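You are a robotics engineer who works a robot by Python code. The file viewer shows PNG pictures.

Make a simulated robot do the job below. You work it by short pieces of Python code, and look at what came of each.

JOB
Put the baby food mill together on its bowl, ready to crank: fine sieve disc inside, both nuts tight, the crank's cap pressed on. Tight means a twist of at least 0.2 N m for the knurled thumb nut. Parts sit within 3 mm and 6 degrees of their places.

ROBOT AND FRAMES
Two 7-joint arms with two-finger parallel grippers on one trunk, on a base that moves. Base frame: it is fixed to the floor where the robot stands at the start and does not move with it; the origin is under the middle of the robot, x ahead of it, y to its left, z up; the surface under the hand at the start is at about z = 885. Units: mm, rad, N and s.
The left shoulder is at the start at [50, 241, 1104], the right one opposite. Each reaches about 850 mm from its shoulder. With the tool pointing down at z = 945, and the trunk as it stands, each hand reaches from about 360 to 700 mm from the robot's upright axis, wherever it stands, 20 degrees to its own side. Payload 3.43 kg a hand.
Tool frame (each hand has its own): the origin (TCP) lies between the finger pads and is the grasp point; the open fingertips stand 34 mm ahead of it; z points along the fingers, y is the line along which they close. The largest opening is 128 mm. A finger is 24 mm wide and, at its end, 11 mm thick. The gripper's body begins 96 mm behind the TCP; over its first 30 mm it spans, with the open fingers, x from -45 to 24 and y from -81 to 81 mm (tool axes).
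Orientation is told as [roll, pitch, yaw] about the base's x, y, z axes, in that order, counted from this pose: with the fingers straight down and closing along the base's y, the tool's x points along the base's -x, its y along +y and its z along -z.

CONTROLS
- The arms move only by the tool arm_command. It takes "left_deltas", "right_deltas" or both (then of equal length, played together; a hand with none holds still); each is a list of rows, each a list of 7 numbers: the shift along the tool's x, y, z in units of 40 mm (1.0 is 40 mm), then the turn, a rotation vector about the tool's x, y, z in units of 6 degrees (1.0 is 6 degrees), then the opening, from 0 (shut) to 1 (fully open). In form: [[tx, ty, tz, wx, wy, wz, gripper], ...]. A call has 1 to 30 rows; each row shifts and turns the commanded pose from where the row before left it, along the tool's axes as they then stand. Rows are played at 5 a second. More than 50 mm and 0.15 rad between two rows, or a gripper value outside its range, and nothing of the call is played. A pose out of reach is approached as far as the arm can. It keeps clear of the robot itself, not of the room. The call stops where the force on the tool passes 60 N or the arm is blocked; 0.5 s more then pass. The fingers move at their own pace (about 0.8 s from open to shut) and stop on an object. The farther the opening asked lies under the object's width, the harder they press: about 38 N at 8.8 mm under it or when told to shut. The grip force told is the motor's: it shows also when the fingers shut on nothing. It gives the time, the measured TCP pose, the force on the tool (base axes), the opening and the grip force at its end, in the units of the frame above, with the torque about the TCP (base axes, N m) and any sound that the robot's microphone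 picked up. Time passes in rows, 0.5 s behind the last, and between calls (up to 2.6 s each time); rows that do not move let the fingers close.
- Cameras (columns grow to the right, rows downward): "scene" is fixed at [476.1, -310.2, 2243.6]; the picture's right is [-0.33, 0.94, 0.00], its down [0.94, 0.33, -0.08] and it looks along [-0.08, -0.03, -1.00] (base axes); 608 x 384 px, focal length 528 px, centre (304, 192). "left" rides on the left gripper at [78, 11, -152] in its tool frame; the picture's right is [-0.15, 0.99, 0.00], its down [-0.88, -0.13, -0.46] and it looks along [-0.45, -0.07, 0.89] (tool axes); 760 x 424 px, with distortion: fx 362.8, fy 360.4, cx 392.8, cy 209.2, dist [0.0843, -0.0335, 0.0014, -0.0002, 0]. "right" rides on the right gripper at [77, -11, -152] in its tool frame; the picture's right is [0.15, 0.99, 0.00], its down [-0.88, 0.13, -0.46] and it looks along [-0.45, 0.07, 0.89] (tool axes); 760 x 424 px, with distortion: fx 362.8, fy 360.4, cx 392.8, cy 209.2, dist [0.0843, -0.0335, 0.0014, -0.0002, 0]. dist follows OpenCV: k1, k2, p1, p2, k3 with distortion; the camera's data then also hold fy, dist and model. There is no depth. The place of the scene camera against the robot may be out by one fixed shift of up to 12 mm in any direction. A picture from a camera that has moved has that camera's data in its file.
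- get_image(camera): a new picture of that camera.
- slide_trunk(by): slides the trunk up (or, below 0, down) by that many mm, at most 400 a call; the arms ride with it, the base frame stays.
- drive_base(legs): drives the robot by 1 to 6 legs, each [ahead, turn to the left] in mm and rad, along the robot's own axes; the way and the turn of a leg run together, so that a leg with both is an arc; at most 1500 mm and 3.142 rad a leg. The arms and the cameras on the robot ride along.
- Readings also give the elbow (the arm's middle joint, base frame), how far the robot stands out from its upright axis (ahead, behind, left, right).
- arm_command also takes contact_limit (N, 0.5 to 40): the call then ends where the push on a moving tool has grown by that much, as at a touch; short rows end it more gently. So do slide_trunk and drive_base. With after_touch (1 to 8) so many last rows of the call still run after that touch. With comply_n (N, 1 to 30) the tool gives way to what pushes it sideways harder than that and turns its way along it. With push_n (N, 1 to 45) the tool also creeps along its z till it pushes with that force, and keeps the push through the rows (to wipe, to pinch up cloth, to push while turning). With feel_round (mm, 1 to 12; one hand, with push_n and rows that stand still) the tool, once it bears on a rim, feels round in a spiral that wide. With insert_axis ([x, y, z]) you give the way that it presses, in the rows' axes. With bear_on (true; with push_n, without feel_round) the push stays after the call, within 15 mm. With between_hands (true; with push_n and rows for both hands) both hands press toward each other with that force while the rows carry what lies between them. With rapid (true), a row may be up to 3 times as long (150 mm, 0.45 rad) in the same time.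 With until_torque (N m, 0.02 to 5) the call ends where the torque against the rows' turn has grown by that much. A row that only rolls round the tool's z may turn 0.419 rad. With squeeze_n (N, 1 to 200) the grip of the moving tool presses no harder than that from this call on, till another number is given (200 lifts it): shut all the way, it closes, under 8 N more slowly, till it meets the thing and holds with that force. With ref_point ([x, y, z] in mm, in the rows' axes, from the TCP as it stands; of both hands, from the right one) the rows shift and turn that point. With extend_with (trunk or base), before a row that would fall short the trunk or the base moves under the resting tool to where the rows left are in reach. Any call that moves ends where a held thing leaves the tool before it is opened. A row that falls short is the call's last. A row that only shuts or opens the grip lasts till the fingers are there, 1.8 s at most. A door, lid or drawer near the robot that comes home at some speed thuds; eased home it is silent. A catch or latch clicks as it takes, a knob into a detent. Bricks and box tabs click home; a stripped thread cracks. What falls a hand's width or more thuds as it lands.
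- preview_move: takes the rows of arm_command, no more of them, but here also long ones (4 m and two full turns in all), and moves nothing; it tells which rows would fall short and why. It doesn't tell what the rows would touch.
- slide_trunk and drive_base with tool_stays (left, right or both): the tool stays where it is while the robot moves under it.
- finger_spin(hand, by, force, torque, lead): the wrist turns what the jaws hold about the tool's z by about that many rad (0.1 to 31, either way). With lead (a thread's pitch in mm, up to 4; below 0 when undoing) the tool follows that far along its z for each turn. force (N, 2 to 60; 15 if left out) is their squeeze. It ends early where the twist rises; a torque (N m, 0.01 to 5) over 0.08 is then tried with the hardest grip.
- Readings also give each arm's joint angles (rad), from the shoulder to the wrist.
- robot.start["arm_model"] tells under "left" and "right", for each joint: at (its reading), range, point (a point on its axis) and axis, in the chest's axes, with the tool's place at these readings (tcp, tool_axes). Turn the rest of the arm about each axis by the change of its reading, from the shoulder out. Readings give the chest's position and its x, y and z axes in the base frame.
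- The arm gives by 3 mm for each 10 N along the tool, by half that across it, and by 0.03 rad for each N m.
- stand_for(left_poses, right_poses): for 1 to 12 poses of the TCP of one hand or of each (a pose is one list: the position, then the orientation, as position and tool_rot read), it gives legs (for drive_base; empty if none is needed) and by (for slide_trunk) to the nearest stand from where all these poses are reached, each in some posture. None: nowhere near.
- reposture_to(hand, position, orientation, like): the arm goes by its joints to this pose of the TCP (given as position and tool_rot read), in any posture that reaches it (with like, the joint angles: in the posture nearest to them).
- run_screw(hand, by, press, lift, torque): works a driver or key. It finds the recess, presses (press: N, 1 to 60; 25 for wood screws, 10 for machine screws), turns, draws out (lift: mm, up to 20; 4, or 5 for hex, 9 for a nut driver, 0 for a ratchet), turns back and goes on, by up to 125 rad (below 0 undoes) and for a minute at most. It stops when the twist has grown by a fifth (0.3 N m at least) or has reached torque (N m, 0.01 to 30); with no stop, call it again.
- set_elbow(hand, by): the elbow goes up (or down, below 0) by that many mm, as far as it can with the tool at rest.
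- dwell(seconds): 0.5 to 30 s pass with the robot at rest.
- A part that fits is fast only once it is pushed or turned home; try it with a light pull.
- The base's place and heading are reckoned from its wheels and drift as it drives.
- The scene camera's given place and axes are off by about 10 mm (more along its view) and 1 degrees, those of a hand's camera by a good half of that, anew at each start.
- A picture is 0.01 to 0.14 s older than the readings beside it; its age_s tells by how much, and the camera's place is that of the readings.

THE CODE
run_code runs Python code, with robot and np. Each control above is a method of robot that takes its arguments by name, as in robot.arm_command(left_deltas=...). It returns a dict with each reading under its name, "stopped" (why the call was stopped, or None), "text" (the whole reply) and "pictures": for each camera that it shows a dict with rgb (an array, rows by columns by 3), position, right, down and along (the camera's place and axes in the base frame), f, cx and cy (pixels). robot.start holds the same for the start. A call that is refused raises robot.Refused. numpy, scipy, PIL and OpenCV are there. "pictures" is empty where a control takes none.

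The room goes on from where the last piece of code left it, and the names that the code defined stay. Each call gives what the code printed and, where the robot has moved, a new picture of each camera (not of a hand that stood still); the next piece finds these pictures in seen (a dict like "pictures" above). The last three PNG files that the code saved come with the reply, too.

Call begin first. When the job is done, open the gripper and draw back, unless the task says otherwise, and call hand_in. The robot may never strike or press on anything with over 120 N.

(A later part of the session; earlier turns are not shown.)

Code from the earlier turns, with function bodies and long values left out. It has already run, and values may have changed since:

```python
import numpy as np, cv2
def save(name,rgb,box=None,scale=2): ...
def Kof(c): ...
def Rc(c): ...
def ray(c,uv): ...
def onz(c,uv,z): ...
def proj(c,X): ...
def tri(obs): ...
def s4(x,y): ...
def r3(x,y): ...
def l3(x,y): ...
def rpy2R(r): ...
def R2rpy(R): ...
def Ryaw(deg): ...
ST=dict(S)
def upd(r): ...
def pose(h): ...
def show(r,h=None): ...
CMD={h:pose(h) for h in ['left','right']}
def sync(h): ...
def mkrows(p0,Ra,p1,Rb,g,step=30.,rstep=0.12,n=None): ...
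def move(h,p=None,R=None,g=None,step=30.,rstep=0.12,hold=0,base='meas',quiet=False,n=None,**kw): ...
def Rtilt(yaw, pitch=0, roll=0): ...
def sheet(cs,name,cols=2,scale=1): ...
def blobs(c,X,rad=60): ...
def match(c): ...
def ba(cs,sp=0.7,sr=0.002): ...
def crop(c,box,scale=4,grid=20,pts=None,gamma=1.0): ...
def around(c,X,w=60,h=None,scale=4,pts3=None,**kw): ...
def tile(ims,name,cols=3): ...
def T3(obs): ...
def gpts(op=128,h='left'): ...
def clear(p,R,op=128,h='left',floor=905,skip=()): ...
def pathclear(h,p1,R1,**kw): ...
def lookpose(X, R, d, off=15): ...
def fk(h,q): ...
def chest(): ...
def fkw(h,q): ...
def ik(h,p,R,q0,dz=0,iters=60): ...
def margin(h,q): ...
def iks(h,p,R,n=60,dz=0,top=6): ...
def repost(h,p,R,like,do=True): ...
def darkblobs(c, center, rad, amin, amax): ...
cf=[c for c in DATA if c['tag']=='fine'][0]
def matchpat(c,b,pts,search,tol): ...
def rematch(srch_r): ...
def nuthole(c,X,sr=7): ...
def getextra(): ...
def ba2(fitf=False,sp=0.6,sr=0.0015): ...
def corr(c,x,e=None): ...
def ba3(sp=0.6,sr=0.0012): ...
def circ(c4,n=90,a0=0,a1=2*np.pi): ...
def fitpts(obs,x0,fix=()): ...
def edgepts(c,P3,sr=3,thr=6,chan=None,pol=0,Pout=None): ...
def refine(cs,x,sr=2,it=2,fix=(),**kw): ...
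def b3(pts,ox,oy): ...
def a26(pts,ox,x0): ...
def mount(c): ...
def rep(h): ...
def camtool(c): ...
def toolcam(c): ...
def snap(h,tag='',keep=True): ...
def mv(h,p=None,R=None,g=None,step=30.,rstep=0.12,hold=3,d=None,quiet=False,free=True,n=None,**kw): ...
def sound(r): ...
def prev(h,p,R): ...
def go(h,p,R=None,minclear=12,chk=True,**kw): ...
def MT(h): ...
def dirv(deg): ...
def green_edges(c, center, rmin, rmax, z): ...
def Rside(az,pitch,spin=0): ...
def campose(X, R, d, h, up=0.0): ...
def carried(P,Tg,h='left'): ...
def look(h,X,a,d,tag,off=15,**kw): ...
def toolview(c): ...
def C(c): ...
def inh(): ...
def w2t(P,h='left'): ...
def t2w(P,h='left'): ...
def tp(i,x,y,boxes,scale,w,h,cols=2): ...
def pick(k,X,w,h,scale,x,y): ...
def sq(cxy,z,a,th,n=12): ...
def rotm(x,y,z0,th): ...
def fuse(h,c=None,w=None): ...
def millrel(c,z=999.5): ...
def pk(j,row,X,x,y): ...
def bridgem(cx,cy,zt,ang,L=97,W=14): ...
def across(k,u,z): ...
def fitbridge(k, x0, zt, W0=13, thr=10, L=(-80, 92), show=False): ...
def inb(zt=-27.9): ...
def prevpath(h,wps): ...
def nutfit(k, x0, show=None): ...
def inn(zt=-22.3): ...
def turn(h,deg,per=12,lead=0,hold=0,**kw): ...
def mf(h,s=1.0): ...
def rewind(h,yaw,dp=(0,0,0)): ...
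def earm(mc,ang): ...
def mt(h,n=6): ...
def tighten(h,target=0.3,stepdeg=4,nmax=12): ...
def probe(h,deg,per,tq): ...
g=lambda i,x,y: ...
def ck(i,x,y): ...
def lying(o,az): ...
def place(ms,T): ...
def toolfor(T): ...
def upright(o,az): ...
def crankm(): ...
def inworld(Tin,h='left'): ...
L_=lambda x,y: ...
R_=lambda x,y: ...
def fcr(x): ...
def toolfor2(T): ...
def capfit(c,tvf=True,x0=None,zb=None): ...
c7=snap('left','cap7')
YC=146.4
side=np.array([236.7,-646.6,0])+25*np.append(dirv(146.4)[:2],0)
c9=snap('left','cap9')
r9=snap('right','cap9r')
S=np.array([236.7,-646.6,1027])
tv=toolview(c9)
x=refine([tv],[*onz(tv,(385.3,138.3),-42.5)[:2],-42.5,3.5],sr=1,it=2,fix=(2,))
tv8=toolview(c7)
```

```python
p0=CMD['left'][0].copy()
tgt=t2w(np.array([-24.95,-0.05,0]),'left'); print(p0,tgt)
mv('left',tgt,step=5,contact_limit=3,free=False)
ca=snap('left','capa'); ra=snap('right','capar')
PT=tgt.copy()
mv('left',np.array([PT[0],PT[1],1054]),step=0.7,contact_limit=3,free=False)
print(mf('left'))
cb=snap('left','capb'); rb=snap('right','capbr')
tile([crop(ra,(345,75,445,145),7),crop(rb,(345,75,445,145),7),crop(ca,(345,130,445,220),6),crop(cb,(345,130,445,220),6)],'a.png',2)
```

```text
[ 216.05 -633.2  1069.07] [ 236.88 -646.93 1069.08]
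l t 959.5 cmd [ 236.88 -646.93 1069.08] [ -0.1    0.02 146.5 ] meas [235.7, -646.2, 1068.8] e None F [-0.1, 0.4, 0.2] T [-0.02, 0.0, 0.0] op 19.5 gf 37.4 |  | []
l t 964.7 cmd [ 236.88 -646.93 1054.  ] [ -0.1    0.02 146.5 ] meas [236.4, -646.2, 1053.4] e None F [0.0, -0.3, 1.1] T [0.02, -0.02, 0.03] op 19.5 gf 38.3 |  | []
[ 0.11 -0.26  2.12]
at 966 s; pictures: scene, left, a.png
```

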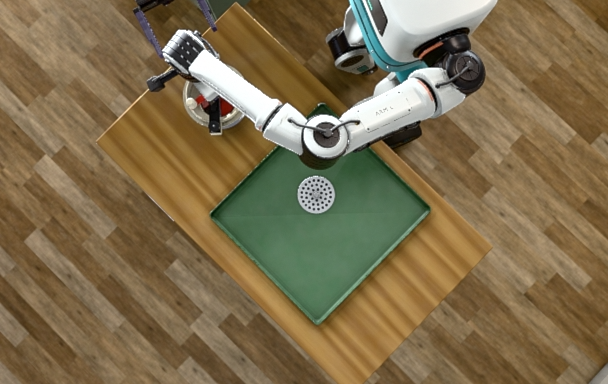

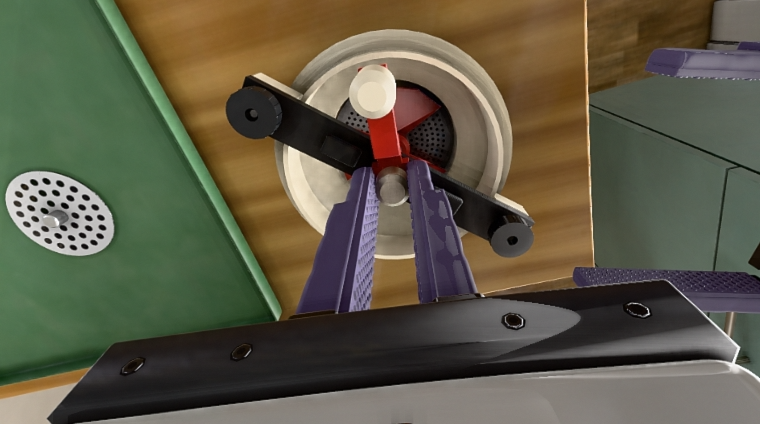

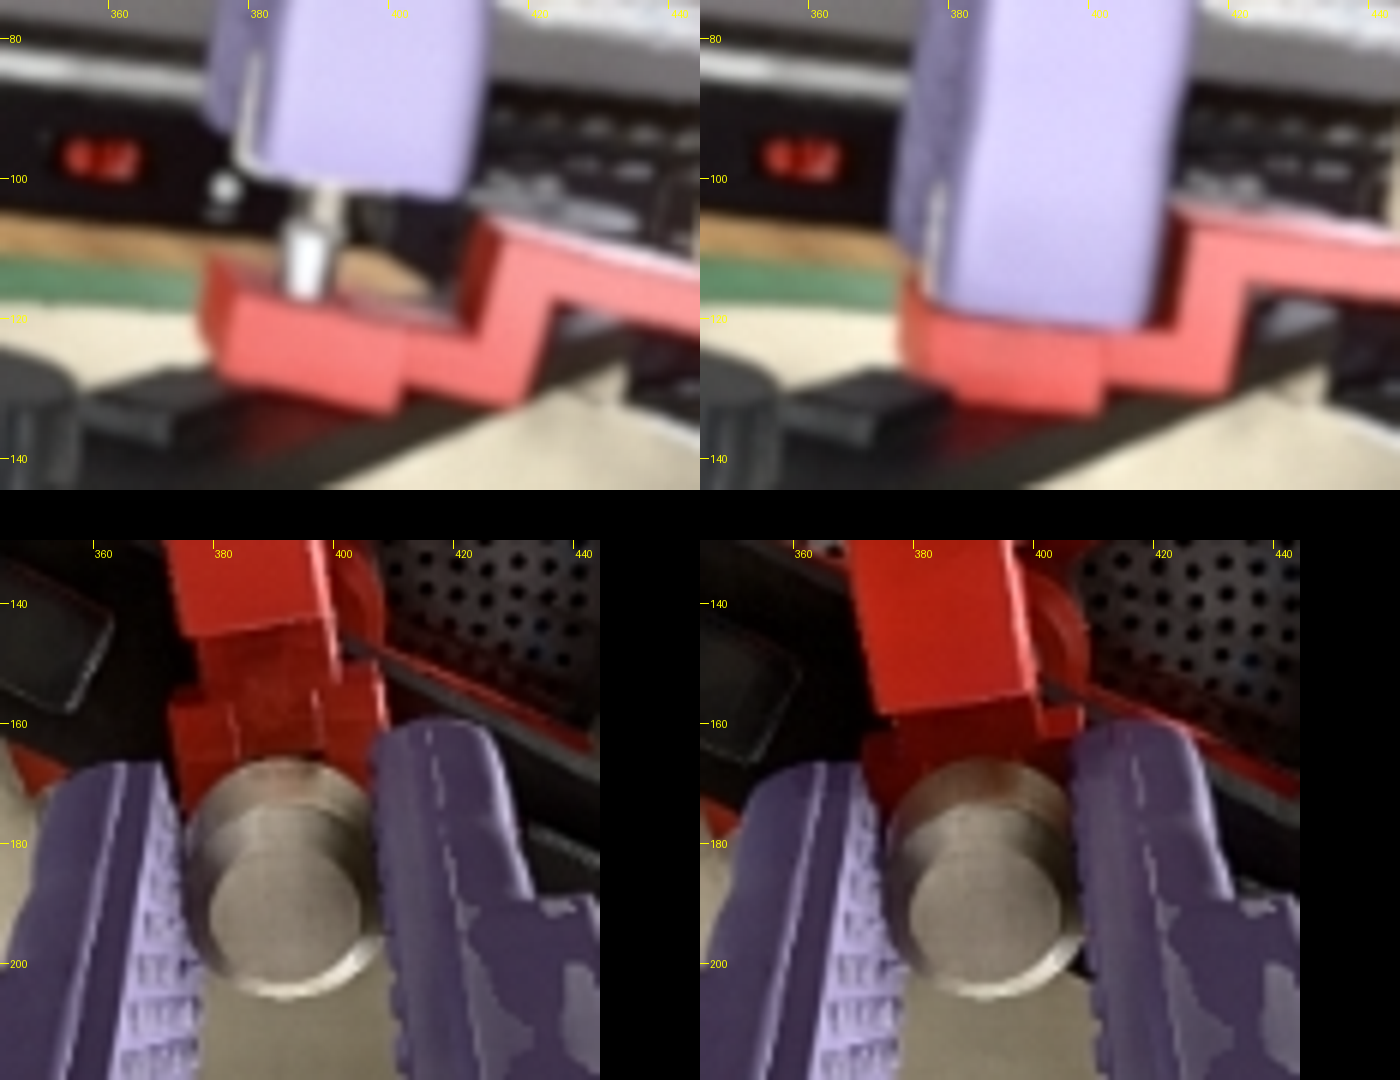

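```python
log=[]
for z in np.arange(1053.5,1047,-0.5):
    r=mv('left',np.array([PT[0],PT[1],z]),step=0.5,hold=4,free=False,quiet=True)
    F=ST['left_mean force'] if isinstance(ST,dict) and 'left_mean force' in ST else None
    print(round(z,1),r['left_position'],r.get('left_mean force'),r['left_torque'],r['left_opening'],sound(r),r['stopped'])
    fz=(r.get('left_mean force') or r['left_wrist_force'])[2]
    if fz>15: break
cc=snap('left','capc'); rc=snap('right','capcr')
tile([crop(rb,(345,75,445,145),7),crop(rc,(345,75,445,145),7),crop(cb,(345,130,445,220),6),crop(cc,(345,130,445,220),6)],'a.png',2)
```

```text
1053.5 [236.3, -646.2, 1053.3] [0.09, -0.25, 2.51] [0.02, 0.02, 0.04] 19.5 [] None
1053.0 [236.3, -646.1, 1053.3] [0.89, 0.04, 4.31] [-0.02, -0.01, -0.02] 19.5 [] None
1052.5 [236.3, -646.1, 1053.3] [0.52, -0.19, 4.25] [-0.02, 0.0, 0.0] 19.5 [] None
1052.0 [236.2, -646.1, 1053.3] [0.35, 0.15, 6.09] [0.01, 0.01, -0.01] 19.5 [] None
1051.5 [236.2, -646.1, 1053.3] [0.83, 0.4, 5.98] [0.0, 0.04, 0.0] 19.5 [] None
1051.0 [236.2, -646.1, 1053.3] [0.35, 0.41, 6.13] [0.01, -0.02, 0.02] 19.5 [] None
1050.5 [236.1, -646.1, 1053.3] [0.33, 0.17, 7.94] [0.01, 0.01, 0.0] 19.5 [] None
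1050.0 [236.1, -646.1, 1053.3] [0.57, 0.03, 7.71] [-0.02, 0.01, 0.01] 19.5 [] None
1049.5 [236.0, -646.2, 1053.3] [0.74, 0.11, 10.09] [0.0, 0.02, 0.01] 19.5 ['heard: snap'] None
1049.0 [235.9, -646.0, 1053.3] [1.34, -1.3, 11.42] [-0.04, -0.01, -0.03] 19.5 [] None
1048.5 [235.9, -646.0, 1053.3] [1.46, -1.1, 11.19] [-0.03, -0.04, 0.02] 19.5 [] None
1048.0 [235.9, -646.1, 1053.3] [0.77, 0.64, 13.46] [0.05, -0.04, -0.03] 19.5 [] None
1047.5 [235.9, -646.1, 1053.3] [1.27, 0.25, 12.67] [-0.01, -0.06, -0.01] 19.5 [] None
at 980 s; pictures: scene, a.png
```

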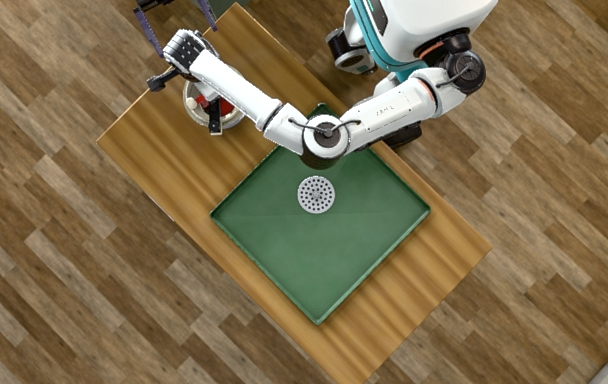

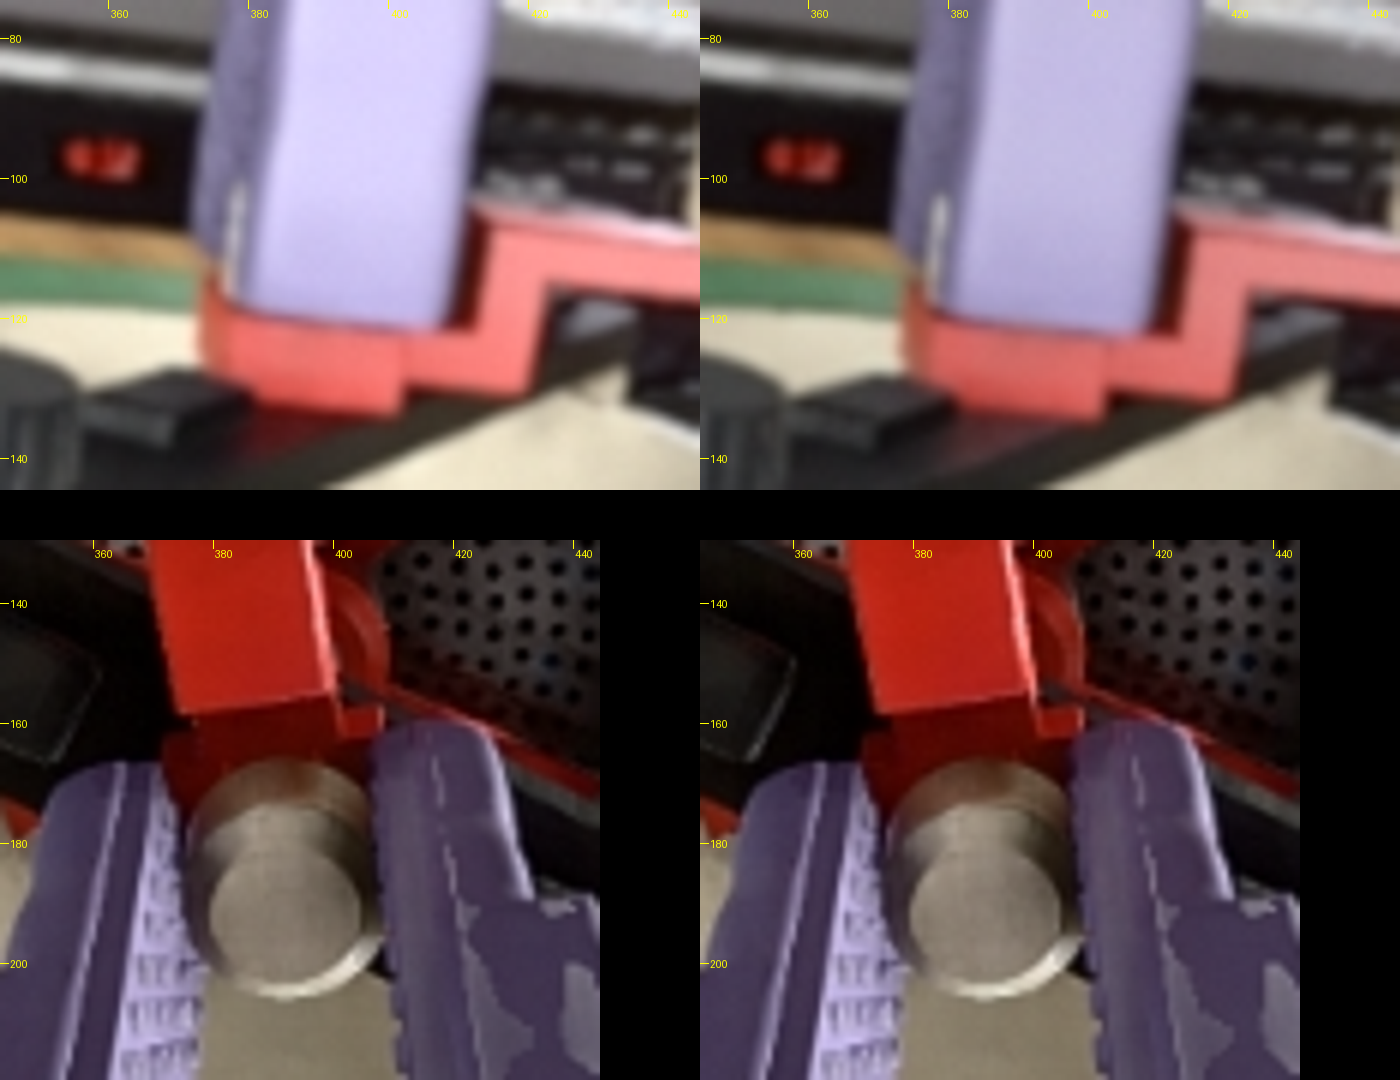

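```python
for z in [1050,1052,1053.5,1054.3,1055,1055.7,1056.4]:
    r=mv('left',np.array([PT[0],PT[1],z]),step=0.7,hold=5,free=False,quiet=True)
    print(round(z,1),r['left_position'],r.get('left_mean force'),r['left_torque'],r['left_opening'],sound(r),r['stopped'])
    fz=(r.get('left_mean force') or r['left_wrist_force'])[2]
    if fz<-1.5: break
cd=snap('left','capd'); rd=snap('right','capdr')
tile([crop(rc,(345,75,445,145),7),crop(rd,(345,75,445,145),7),crop(cc,(345,130,445,220),6),crop(cd,(345,130,445,220),6)],'a.png',2)
```

```text
1050 [236.0, -646.2, 1053.3] [-0.33, -0.3, 9.18] [-0.04, 0.0, 0.03] 19.5 [] None
1052 [235.9, -648.2, 1053.0] [0.13, -0.39, 6.25] [0.0, -0.02, 0.0] 19.5 [] None
1053.5 [235.9, -648.3, 1053.0] [0.4, -0.21, 4.01] [-0.02, 0.0, -0.03] 19.5 [] None
1054.3 [236.0, -645.6, 1054.1] [-0.16, 0.22, 2.14] [-0.01, 0.01, 0.03] 19.5 [] None
1055 [236.1, -645.7, 1054.1] [-0.16, 0.16, 0.21] [-0.03, 0.05, 0.01] 19.5 [] None
1055.7 [237.3, -646.8, 1053.7] [0.12, -0.5, -0.81] [-0.04, -0.04, -0.01] 19.5 [] None
1056.4 [237.3, -646.8, 1053.7] [0.4, -0.81, -0.76] [-0.04, -0.04, 0.01] 19.5 [] None
at 991 s; pictures: scene, a.png
```

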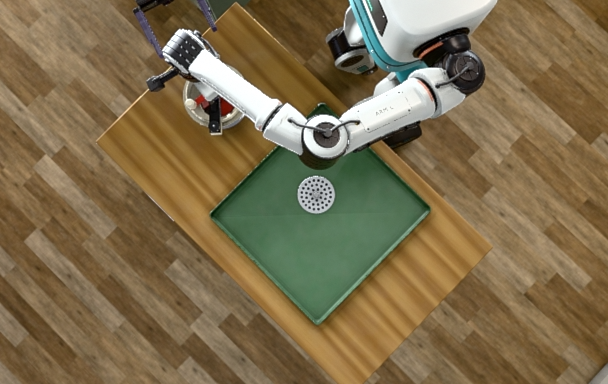

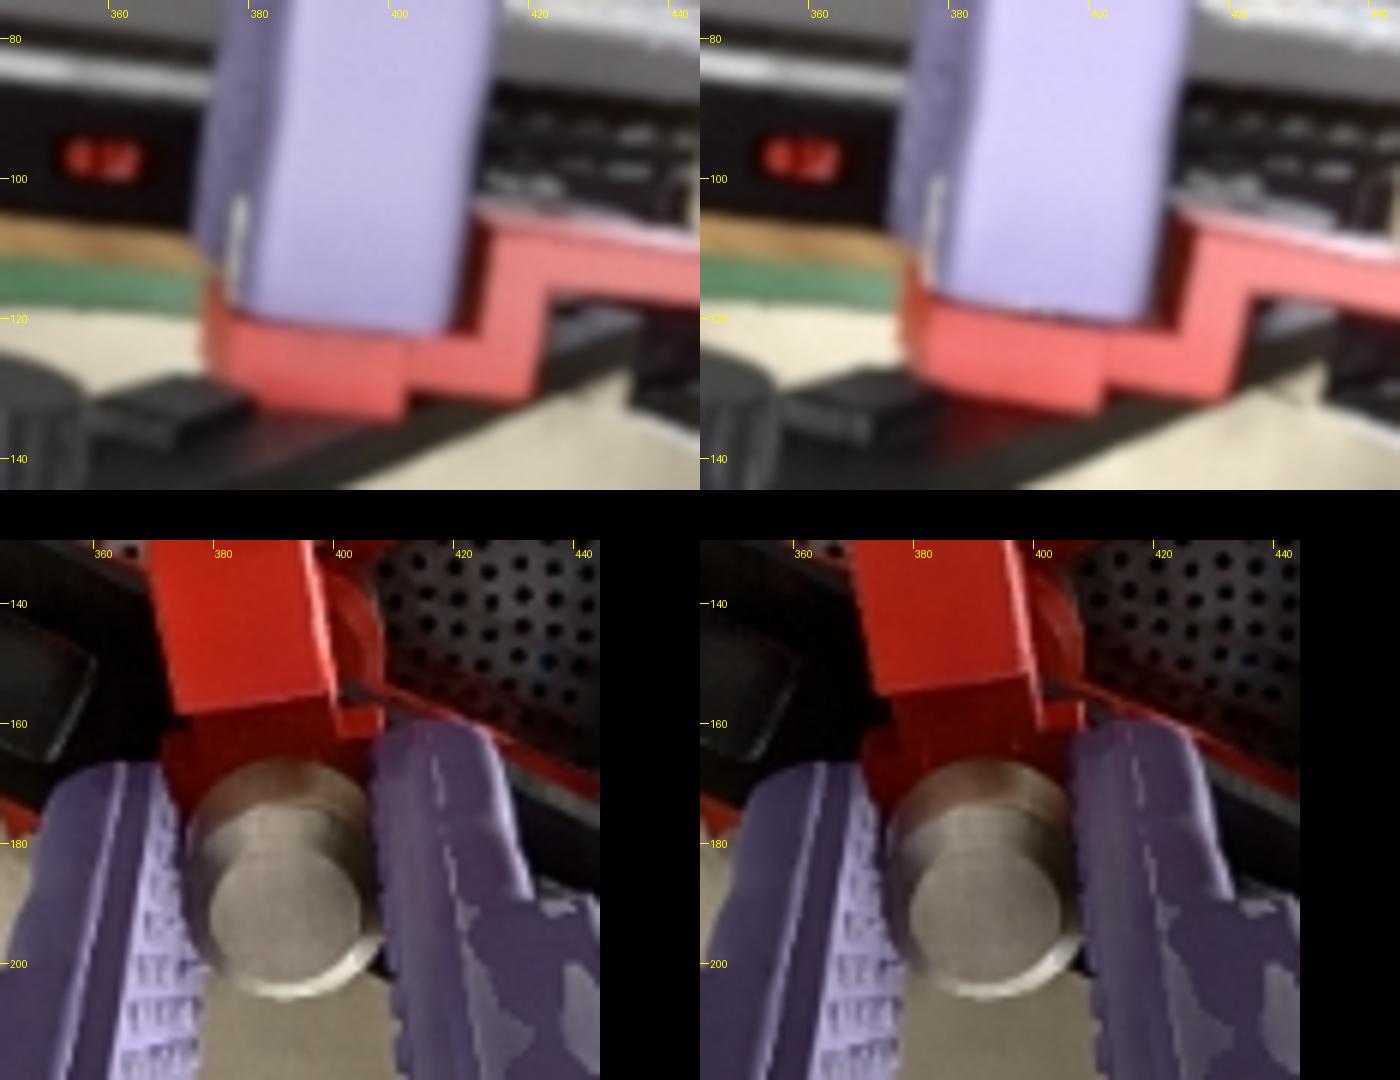

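```python
for z in [1054.5,1053,1052]:
    r=mv('left',np.array([PT[0],PT[1],z]),step=0.7,hold=4,free=False,quiet=True)
    print(round(z,1),r['left_position'],r.get('left_mean force'),sound(r))
r=mv('left',np.array([PT[0],PT[1],1054.0]),step=0.7,hold=4,free=False)
r=mv('left',g=36/128,hold=6,free=False)
r=mv('left',np.array([PT[0],PT[1],1075.0]),step=3,contact_limit=3,free=False)
r=mv('left',np.array([PT[0],PT[1],1115.0]),step=8)
ce=snap('left','cape'); re_=snap('right','caper')
tile([crop(ra,(345,75,485,145),7),crop(re_,(345,75,485,145),7)],'a.png',1)
```

```text
1054.5 [236.0, -646.4, 1053.5] [-0.14, 0.11, 0.59] []
1053 [236.2, -646.3, 1053.5] [-0.49, -0.24, 4.49] []
1052 [236.1, -646.3, 1053.5] [-0.32, -0.29, 5.88] []
l t 997.1 cmd [ 236.88 -646.93 1054.  ] [ -0.1    0.02 146.5 ] meas [236.1, -646.3, 1053.5] e None F [0.4, -0.8, 2.4] T [-0.03, 0.03, -0.03] op 19.5 gf 37.7 |  | []
l t 999.1 cmd [ 236.88 -646.93 1054.  ] [ -0.1    0.02 146.5 ] meas [236.2, -646.2, 1053.2] e None F [-0.4, -0.5, 0.0] T [0.0, 0.0, 0.02] op 35.7 gf 0.0 |  | []
l t 1001.3 cmd [ 236.88 -646.93 1075.  ] [ -0.1    0.02 146.5 ] meas [236.2, -646.1, 1075.1] e None F [-0.3, -0.2, -0.1] T [0.02, -0.01, -0.01] op 35.7 gf 0.0 |  | []
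l t 1003.0 cmd [ 237.22 -647.43 1114.48] [ -0.08   0.04 146.53] meas [237.8, -647.0, 1114.8] e [ 0.66 -0.97 -1.01] F [-0.1, 0.1, -0.2] T [-0.02, 0.01, -0.01] op 35.7 gf 0.0 |  | []
at 1003 s; pictures: scene, left, a.png
```

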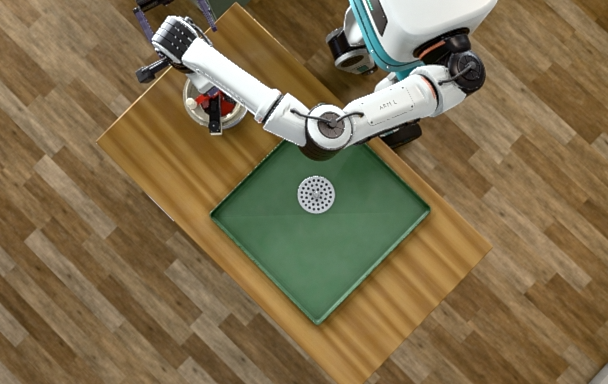

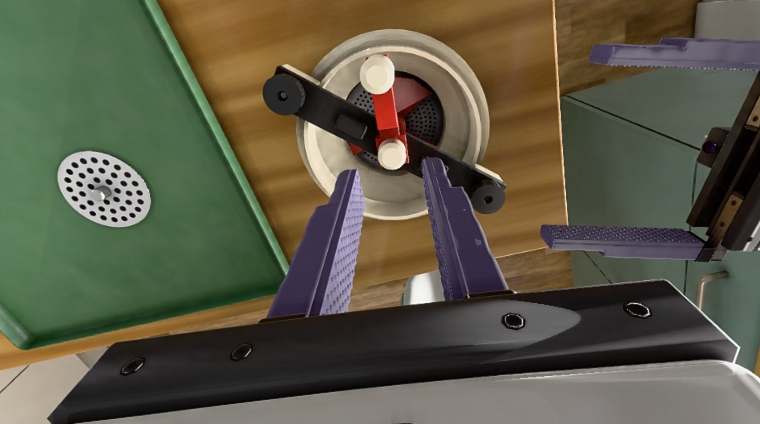

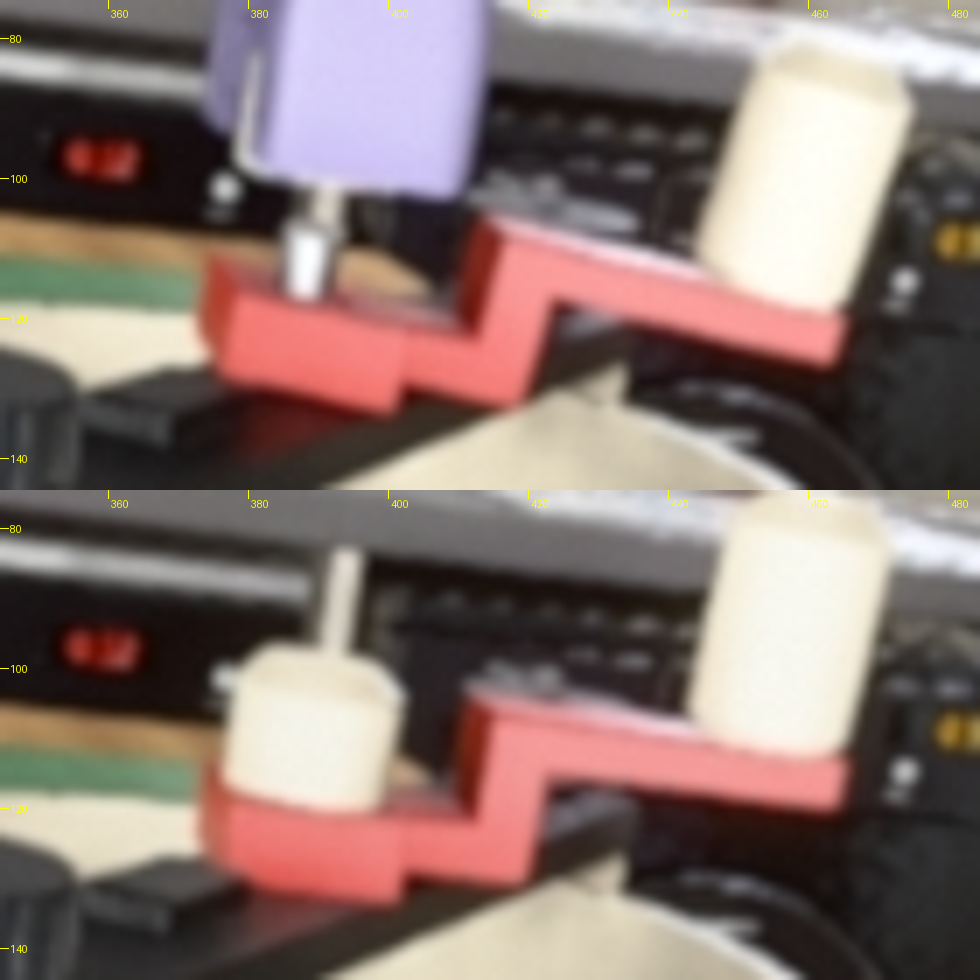

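```python
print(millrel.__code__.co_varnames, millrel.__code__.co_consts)
M=np.array([236.4,-646.7,965])
print(proj(C(re_),M))
tile([crop(re_,(250,60,530,290),6)],'a.png',1)
```

```text
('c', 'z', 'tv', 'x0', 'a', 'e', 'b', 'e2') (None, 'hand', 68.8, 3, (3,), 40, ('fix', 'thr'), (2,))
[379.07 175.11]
at 1003 s; pictures: a.png
```

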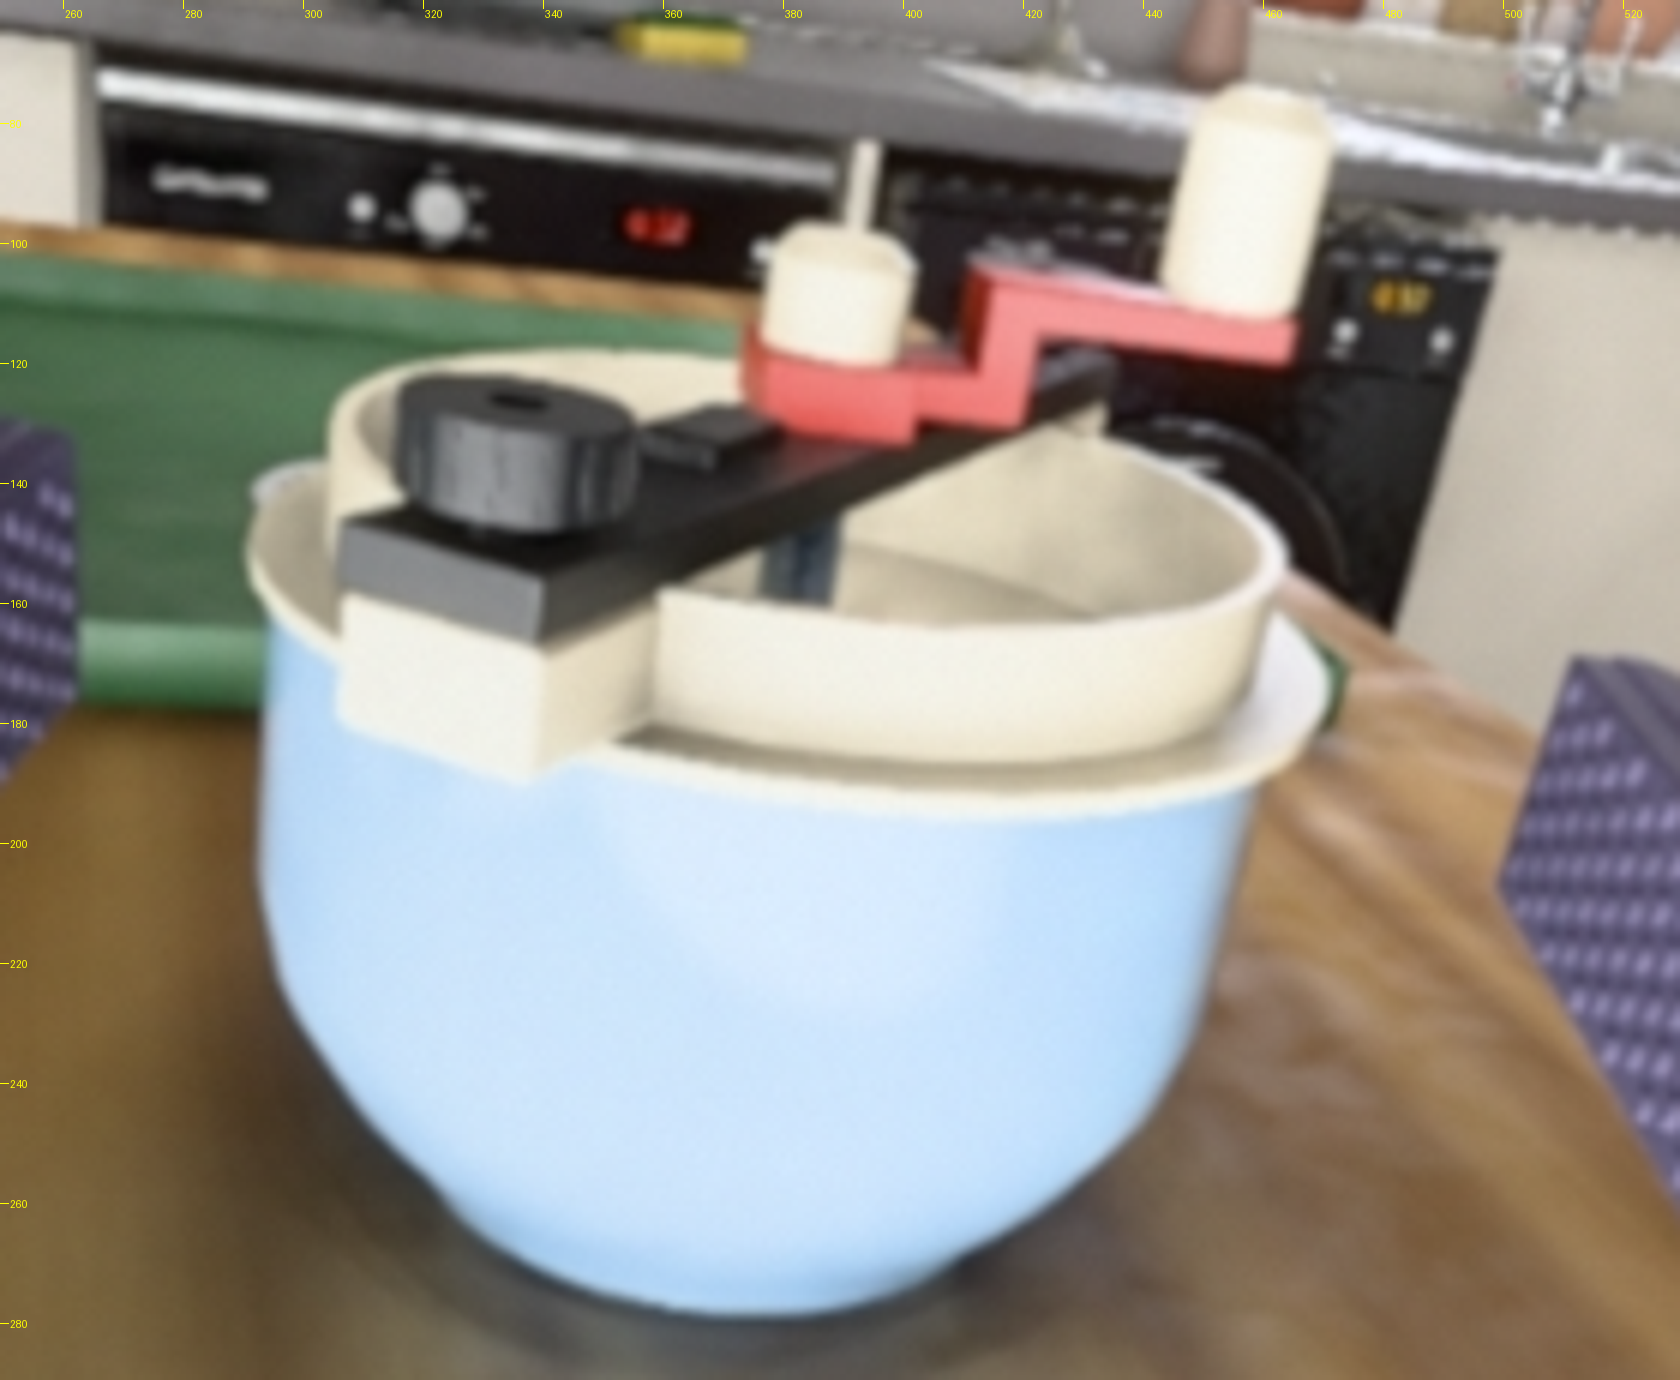

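```python
def lat(c,uv,M=np.array([236.4,-646.7])):
    Cc=C(c); o=np.array(Cc['position']); p=onz(Cc,uv,900.); d=p-o
    dh=d[:2]/np.linalg.norm(d[:2]); v=M-o[:2]
    s=v@dh; z=o[2]+d[2]*s/np.linalg.norm(d[:2])
    return round(float(dh[0]*v[1]-dh[1]*v[0]),2), round(float(z),1)
for nm,uv in [('flL',(290.6,151)),('flR',(471,174)),('bL',(294.6,168)),('bL',(293.3,185)),('bL',(292.4,200)),('bR',(458.6,193)),('bR',(455.7,205)),('bR',(452.5,218)),('wL',(304.3,133)),('wR',(463.7,153))]:
    print(nm,lat(re_,uv))
tile([crop(re_,(280,125,320,215),10),crop(re_,(440,140,480,230),10)],'a.png',2)
```

```text
flL (-78.13, 981.3)
flR (79.77, 985.6)
bL (-74.4, 966.1)
bL (-74.89, 950.2)
bL (-75.11, 935.6)
bR (73.62, 965.7)
bR (73.74, 953.8)
bR (73.82, 940.6)
wL (-67.81, 997.1)
wR (69.51, 1001.5)
at 1003 s; pictures: a.png
```

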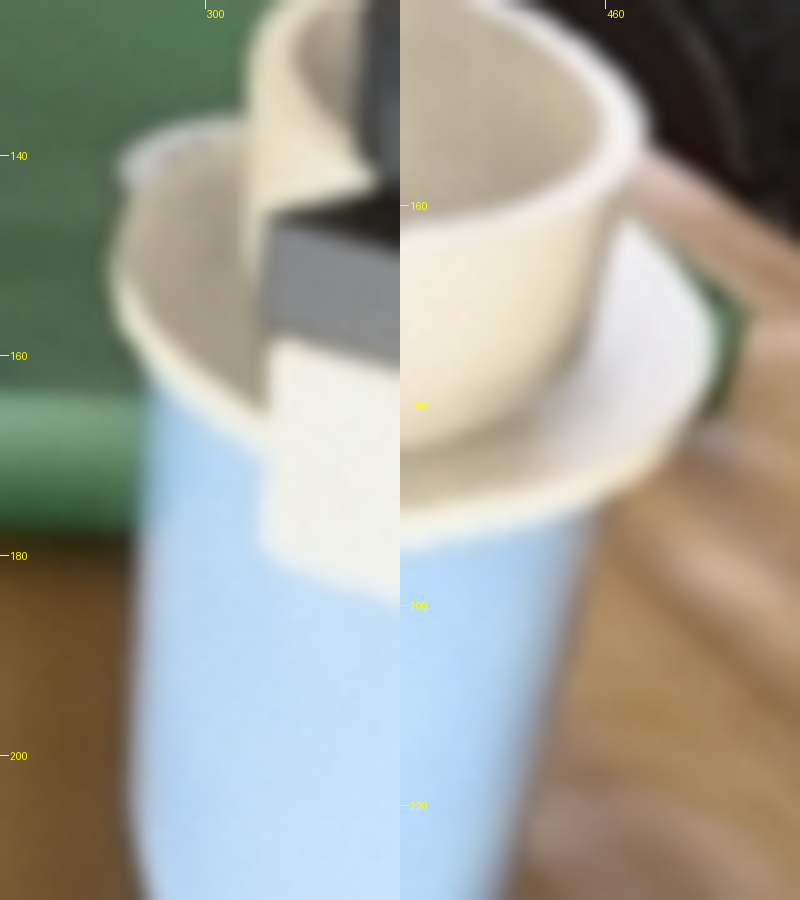

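```python
mv('left',np.array([237,-647,1150.0]),step=15)
go('left',np.array([380,-430,1150.]),Ryaw(100),g=1.0)
Mh=np.array([236.4,-646.7,1014])
poses=[]
for az,d in [(45,200),(20,210),(-5,210),(-25,200)]:
    p=Mh-d*np.append(dirv(az)[:2],0); p[2]=1020
    poses.append((p,Rside(az,-92,180)))
for k in range(1,5): print(k,poses[k-1][0],prevpath('right',poses[:k]))
```

```text
l t 1004.3 cmd [ 237.16 -646.79 1149.5 ] [ -0.05   0.04 146.57] meas [236.8, -647.2, 1148.4] e [ 0.46  0.58 -1.4 ] F [-0.2, 1.0, -0.2] T [-0.01, 0.01, -0.03] op 35.7 gf 0.1 |  | []
l t 1006.8 cmd [ 380.62 -429.67 1148.64] [ 0.14  0.05 99.98] meas [380.1, -428.4, 1147.3] e [ 1.2   0.65 -2.65] F [-0.6, -0.2, -0.3] T [0.02, -0.03, 0.02] op 127.8 gf 0.1 |  | []
1 [  94.98 -788.12 1020.  ] (1, 'every row is in reach')
2 [  39.06 -718.52 1020.  ] (2, 'every row is in reach')
3 [  27.2 -628.4 1020. ] (3, 'every row is in reach')
4 [  55.14 -562.18 1020.  ] (4, 'right hand would fall short: row 4 (row 4: joint 4 at its end (1 is at the shoulder); short by 42.0 mm and 0.209 rad; no clear posture reaches the last pose from here; it does with the base -100.0 mm ahead and 0.0 to the left; it does with the tool turned by [-0.087, -0.157, 0.192] rad about the base axes; with extend_with the robot looks for a place from which the rows are in reach)')
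at 1008 s; pictures: scene, left
```

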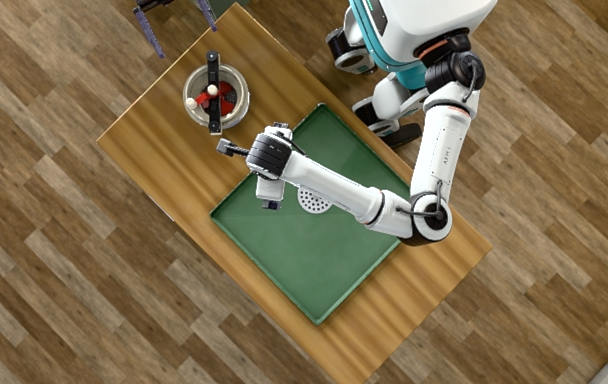

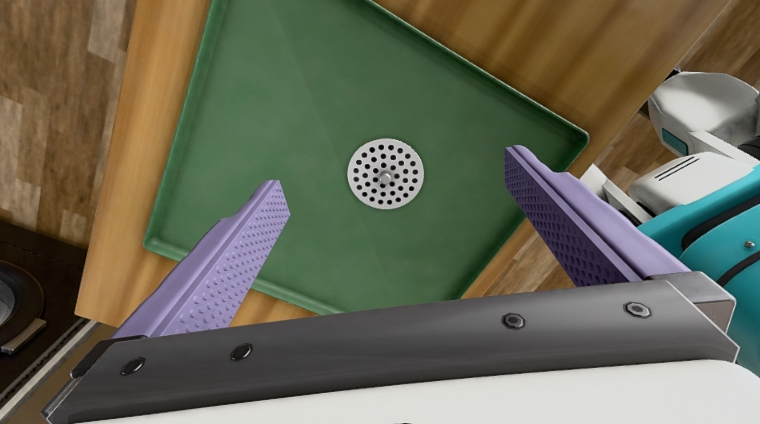

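```python
Xm=np.array([236.4,-646.7,960.])
for a in [(10,0,45),(10,0,-45),(20,-15,-50),(20,-15,50),(-30,-25,-30),(-30,-25,30),(-60,-30,0)]:
    R=Rtilt(*a)
    p=lookpose(Xm,R,330,off=12)
    cam=p+R@np.array([78,11,-152.]); d=Xm-cam
    az=np.degrees(np.arctan2(d[1],d[0])); el=np.degrees(np.arcsin(-d[2]/np.linalg.norm(d)))
    print(a,p.round(),cam.round(),'az',round(az),'el',round(el), prevpath('left',[(p+[0,0,60],R),(p,R)]) if -130<az<-40 else '')
```

```text
(10, 0, 45) [ 289. -874. 1193.] [ 229. -986. 1309.] az 89 el 46 
(10, 0, -45) [ 208. -415. 1193.] [ 111. -315. 1293.] az -69 el 43 (5, 'left hand would fall short: row 5 (row 5: joint 4 at its end (1 is at the shoulder); short by 19.0 mm and 0.0 rad; the last pose is in reach with the trunk moved by -50.0 mm; with extend_with the robot looks for a place from which the rows are in reach)')
(20, -15, -50) [ 109. -424. 1168.] [ -26. -342. 1234.] az -49 el 34 (5, "left hand would fall short: row 4, 5 (row 4: the arm would meet the robot's body; short by 44.0 mm and 0.262 rad; no clear posture reaches the last pose from here; it does with the base -100.0 mm ahead and 0.0 to the left; it does with the tool turned by [0.332, 0.367, -0.175] rad about the base axes; with extend_with the robot looks for a place from which the rows are in reach)")
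(20, -15, 50) [ 282. -899. 1168.] [  223. -1037.  1250.] az 88 el 37 
(-30, -25, -30) [ 224. -449. 1224.] [ 159. -313. 1305.] az -77 el 45 (7, 'every row is in reach')
(-30, -25, 30) [  59. -735. 1224.] [ -86. -728. 1315.] az 14 el 47 
(-60, -30, 0) [ 159. -513. 1252.] [  97. -383. 1344.] az -62 el 52 (8, 'every row is in reach')
at 1008 s; pictures: scene
```

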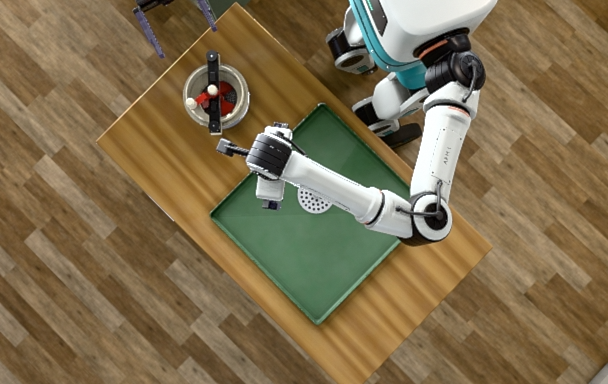

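```python
al=np.array([-0.45,-0.07,0.89]); al/=np.linalg.norm(al)
cands=[]
for a in [(10,0,-45),(0,-10,-45),(-10,-20,-45),(-30,-25,-35),(-40,-30,-25),(-60,-30,0),(20,0,-55)]:
    R=Rtilt(*a)
    for az in [-85,-95]:
        el=28; D=310
        dv=np.array([np.cos(np.radians(az))*np.cos(np.radians(el)),np.sin(np.radians(az))*np.cos(np.radians(el)),-np.sin(np.radians(el))])
        cam=Xm-D*dv; p=cam-R@np.array([78,11,-152.])
        t=R.T@dv
        rt=np.array([-0.15,0.99,0]); dn=np.array([-0.88,-0.13,-0.46])
        u=392+362*(t@rt)/(t@al); v=209+360*(t@dn)/(t@al)
        print(a,az,p.round(),'uv',round(u),round(v),'tip',(p+34*R[:,2]).round(),prevpath('left',[(p+[0,0,100],R),(p,R)])[1][:90])
```

```text
(10, 0, -45) -85 [ 309. -474. 1006.] uv 263 7 tip [ 314. -498.  982.] every row is in reach
(10, 0, -45) -95 [ 357. -474. 1006.] uv 246 -78 tip [ 361. -498.  982.] every row is in reach
(0, -10, -45) -85 [ 307. -489. 1021.] uv 274 40 tip [ 311. -513.  997.] every row is in reach
(0, -10, -45) -95 [ 354. -489. 1021.] uv 242 -34 tip [ 359. -513.  997.] every row is in reach
(-10, -20, -45) -85 [ 298. -506. 1039.] uv 302 63 tip [ 302. -531. 1016.] every row is in reach
(-10, -20, -45) -95 [ 346. -506. 1039.] uv 260 1 tip [ 350. -531. 1016.] every row is in reach
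(-30, -25, -35) -85 [ 269. -518. 1031.] uv 323 145 tip [ 269. -540. 1006.] every row is in reach
(-30, -25, -35) -95 [ 317. -518. 1031.] uv 275 105 tip [ 317. -540. 1006.] every row is in reach
(-40, -30, -25) -85 [ 268. -517. 1029.] uv 312 165 tip [ 270. -538. 1003.] every row is in reach
(-40, -30, -25) -95 [ 315. -517. 1029.] uv 258 136 tip [ 318. -538. 1003.] every row is in reach
(-60, -30, 0) -85 [ 275. -504. 1013.] uv 277 240 tip [ 283. -519.  983.] every row is in reach
(-60, -30, 0) -95 [ 323. -504. 1013.] uv 213 232 tip [ 331. -519.  983.] every row is in reach
(20, 0, -55) -85 [ 331. -470. 1027.] uv 327 -88 tip [ 340. -496. 1008.] left hand would fall short: row 5 (row 5: joint 4 at its end (1 is at the shoulder); short
(20, 0, -55) -95 [ 378. -470. 1027.] uv 321 -197 tip [ 388. -496. 1008.] every row is in reach
at 1008 s; pictures: scene
```

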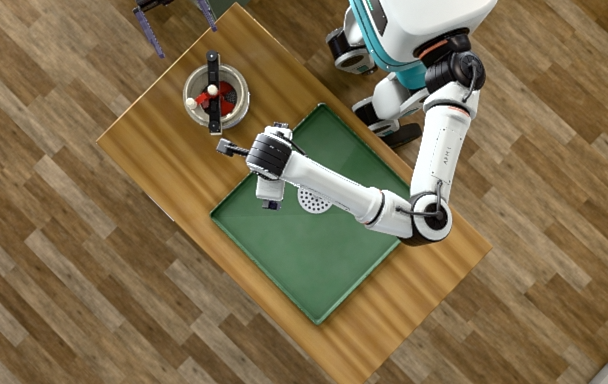

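```python
R=Rtilt(-35,-28,-35); az=-82; el=28; D=365
dv=np.array([np.cos(np.radians(az))*np.cos(np.radians(el)),np.sin(np.radians(az))*np.cos(np.radians(el)),-np.sin(np.radians(el))])
cam=Xm-D*dv; p=cam-R@np.array([78,11,-152.]); print(p)
print(prevpath('left',[(np.array([350,-430,1140.]),Ryaw(20)),(p+[20,0,60],R),(p,R)]))
go('left',np.array([350,-430,1140.]),Ryaw(20))
go('left',p+[20,0,60],R)
go('left',p,R,step=15)
cf=snap('left','final1')
tile([around(cf,Xm+[0,0,10],110,95,6)],'a.png',1)
```

```text
[ 238.24 -477.69 1063.61]
(8, 'left hand would fall short: row 8 (row 8: joint 4 at its end (1 is at the shoulder); short by 10.0 mm and 0.0 rad; the last pose is in reach with the trunk moved by -50.0 mm; with extend_with the robot looks for a place from which the rows are in reach)')
l t 1010.9 cmd [ 349.71 -429.94 1140.46] [-0.05 -0.02 19.86] meas [349.5, -430.6, 1141.2] e [-0.83  0.18  1.3 ] F [0.1, 0.3, 0.9] T [0.02, -0.01, -0.01] op 127.8 gf 0.0 |  | []
l t 1014.0 cmd [ 257.99 -477.8  1123.57] [-34.99 -28.01 -35.05] meas [256.9, -478.4, 1123.6] e [-0.77 -0.34 -0.11] F [0.0, 0.0, -0.8] T [-0.03, -0.01, -0.03] op 127.8 gf 0.1 |  | []
Traceback (most recent call last):
  File "code138", line 8, in <module>
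    go('left',p,R,step=15)
    ~~^^^^^^^^^^^^^^^^^^^^
  File "code30", line 68, in go
    if 'every row' not in t: raise Exception('REACH '+t)
                             ^^^^^^^^^^^^^^^^^^^^^^^^^^^
Exception: REACH left hand would fall short: row 2 (row 2: joint 4 at its end (1 is at the shoulder); short by 11.0 mm and 0.0 rad; the last pose is in reach with the trunk moved by -50.0 mm; with extend_with the robot looks for a place from which the rows are in reach)
at 1014 s; pictures: scene, left
```

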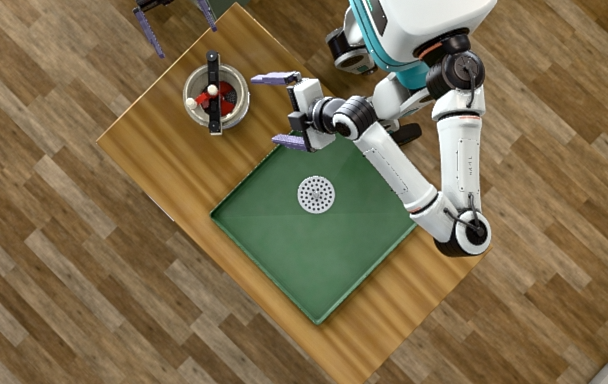

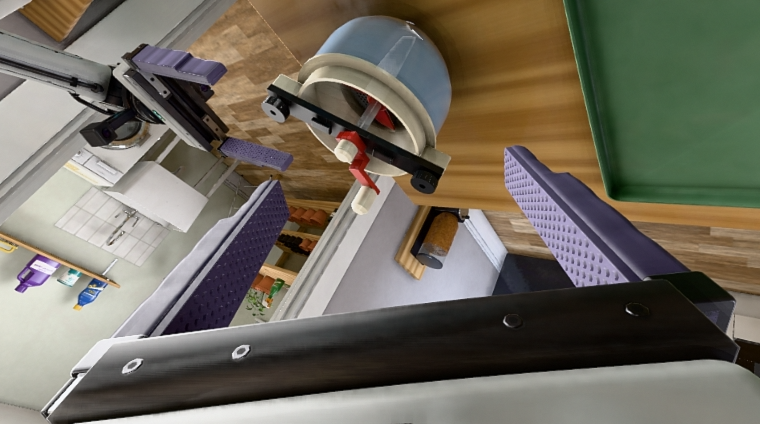

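```python
go('left',np.array([268,-485,1065.]),R,step=15)
cf=snap('left','final1')
print(proj(C(cf),Xm))
tile([around(cf,Xm+[0,0,15],120,110,6)],'a.png',1)
```

```text
l t 1015.5 cmd [ 267.72 -484.89 1065.02] [-35.02 -27.95 -35.  ] meas [266.9, -484.2, 1066.0] e [-1.02  0.38  0.09] F [0.5, -0.1, 0.7] T [-0.02, 0.04, 0.03] op 127.8 gf 0.1 |  | []
[342.33 138.47]
at 1016 s; pictures: scene, left, a.png
```

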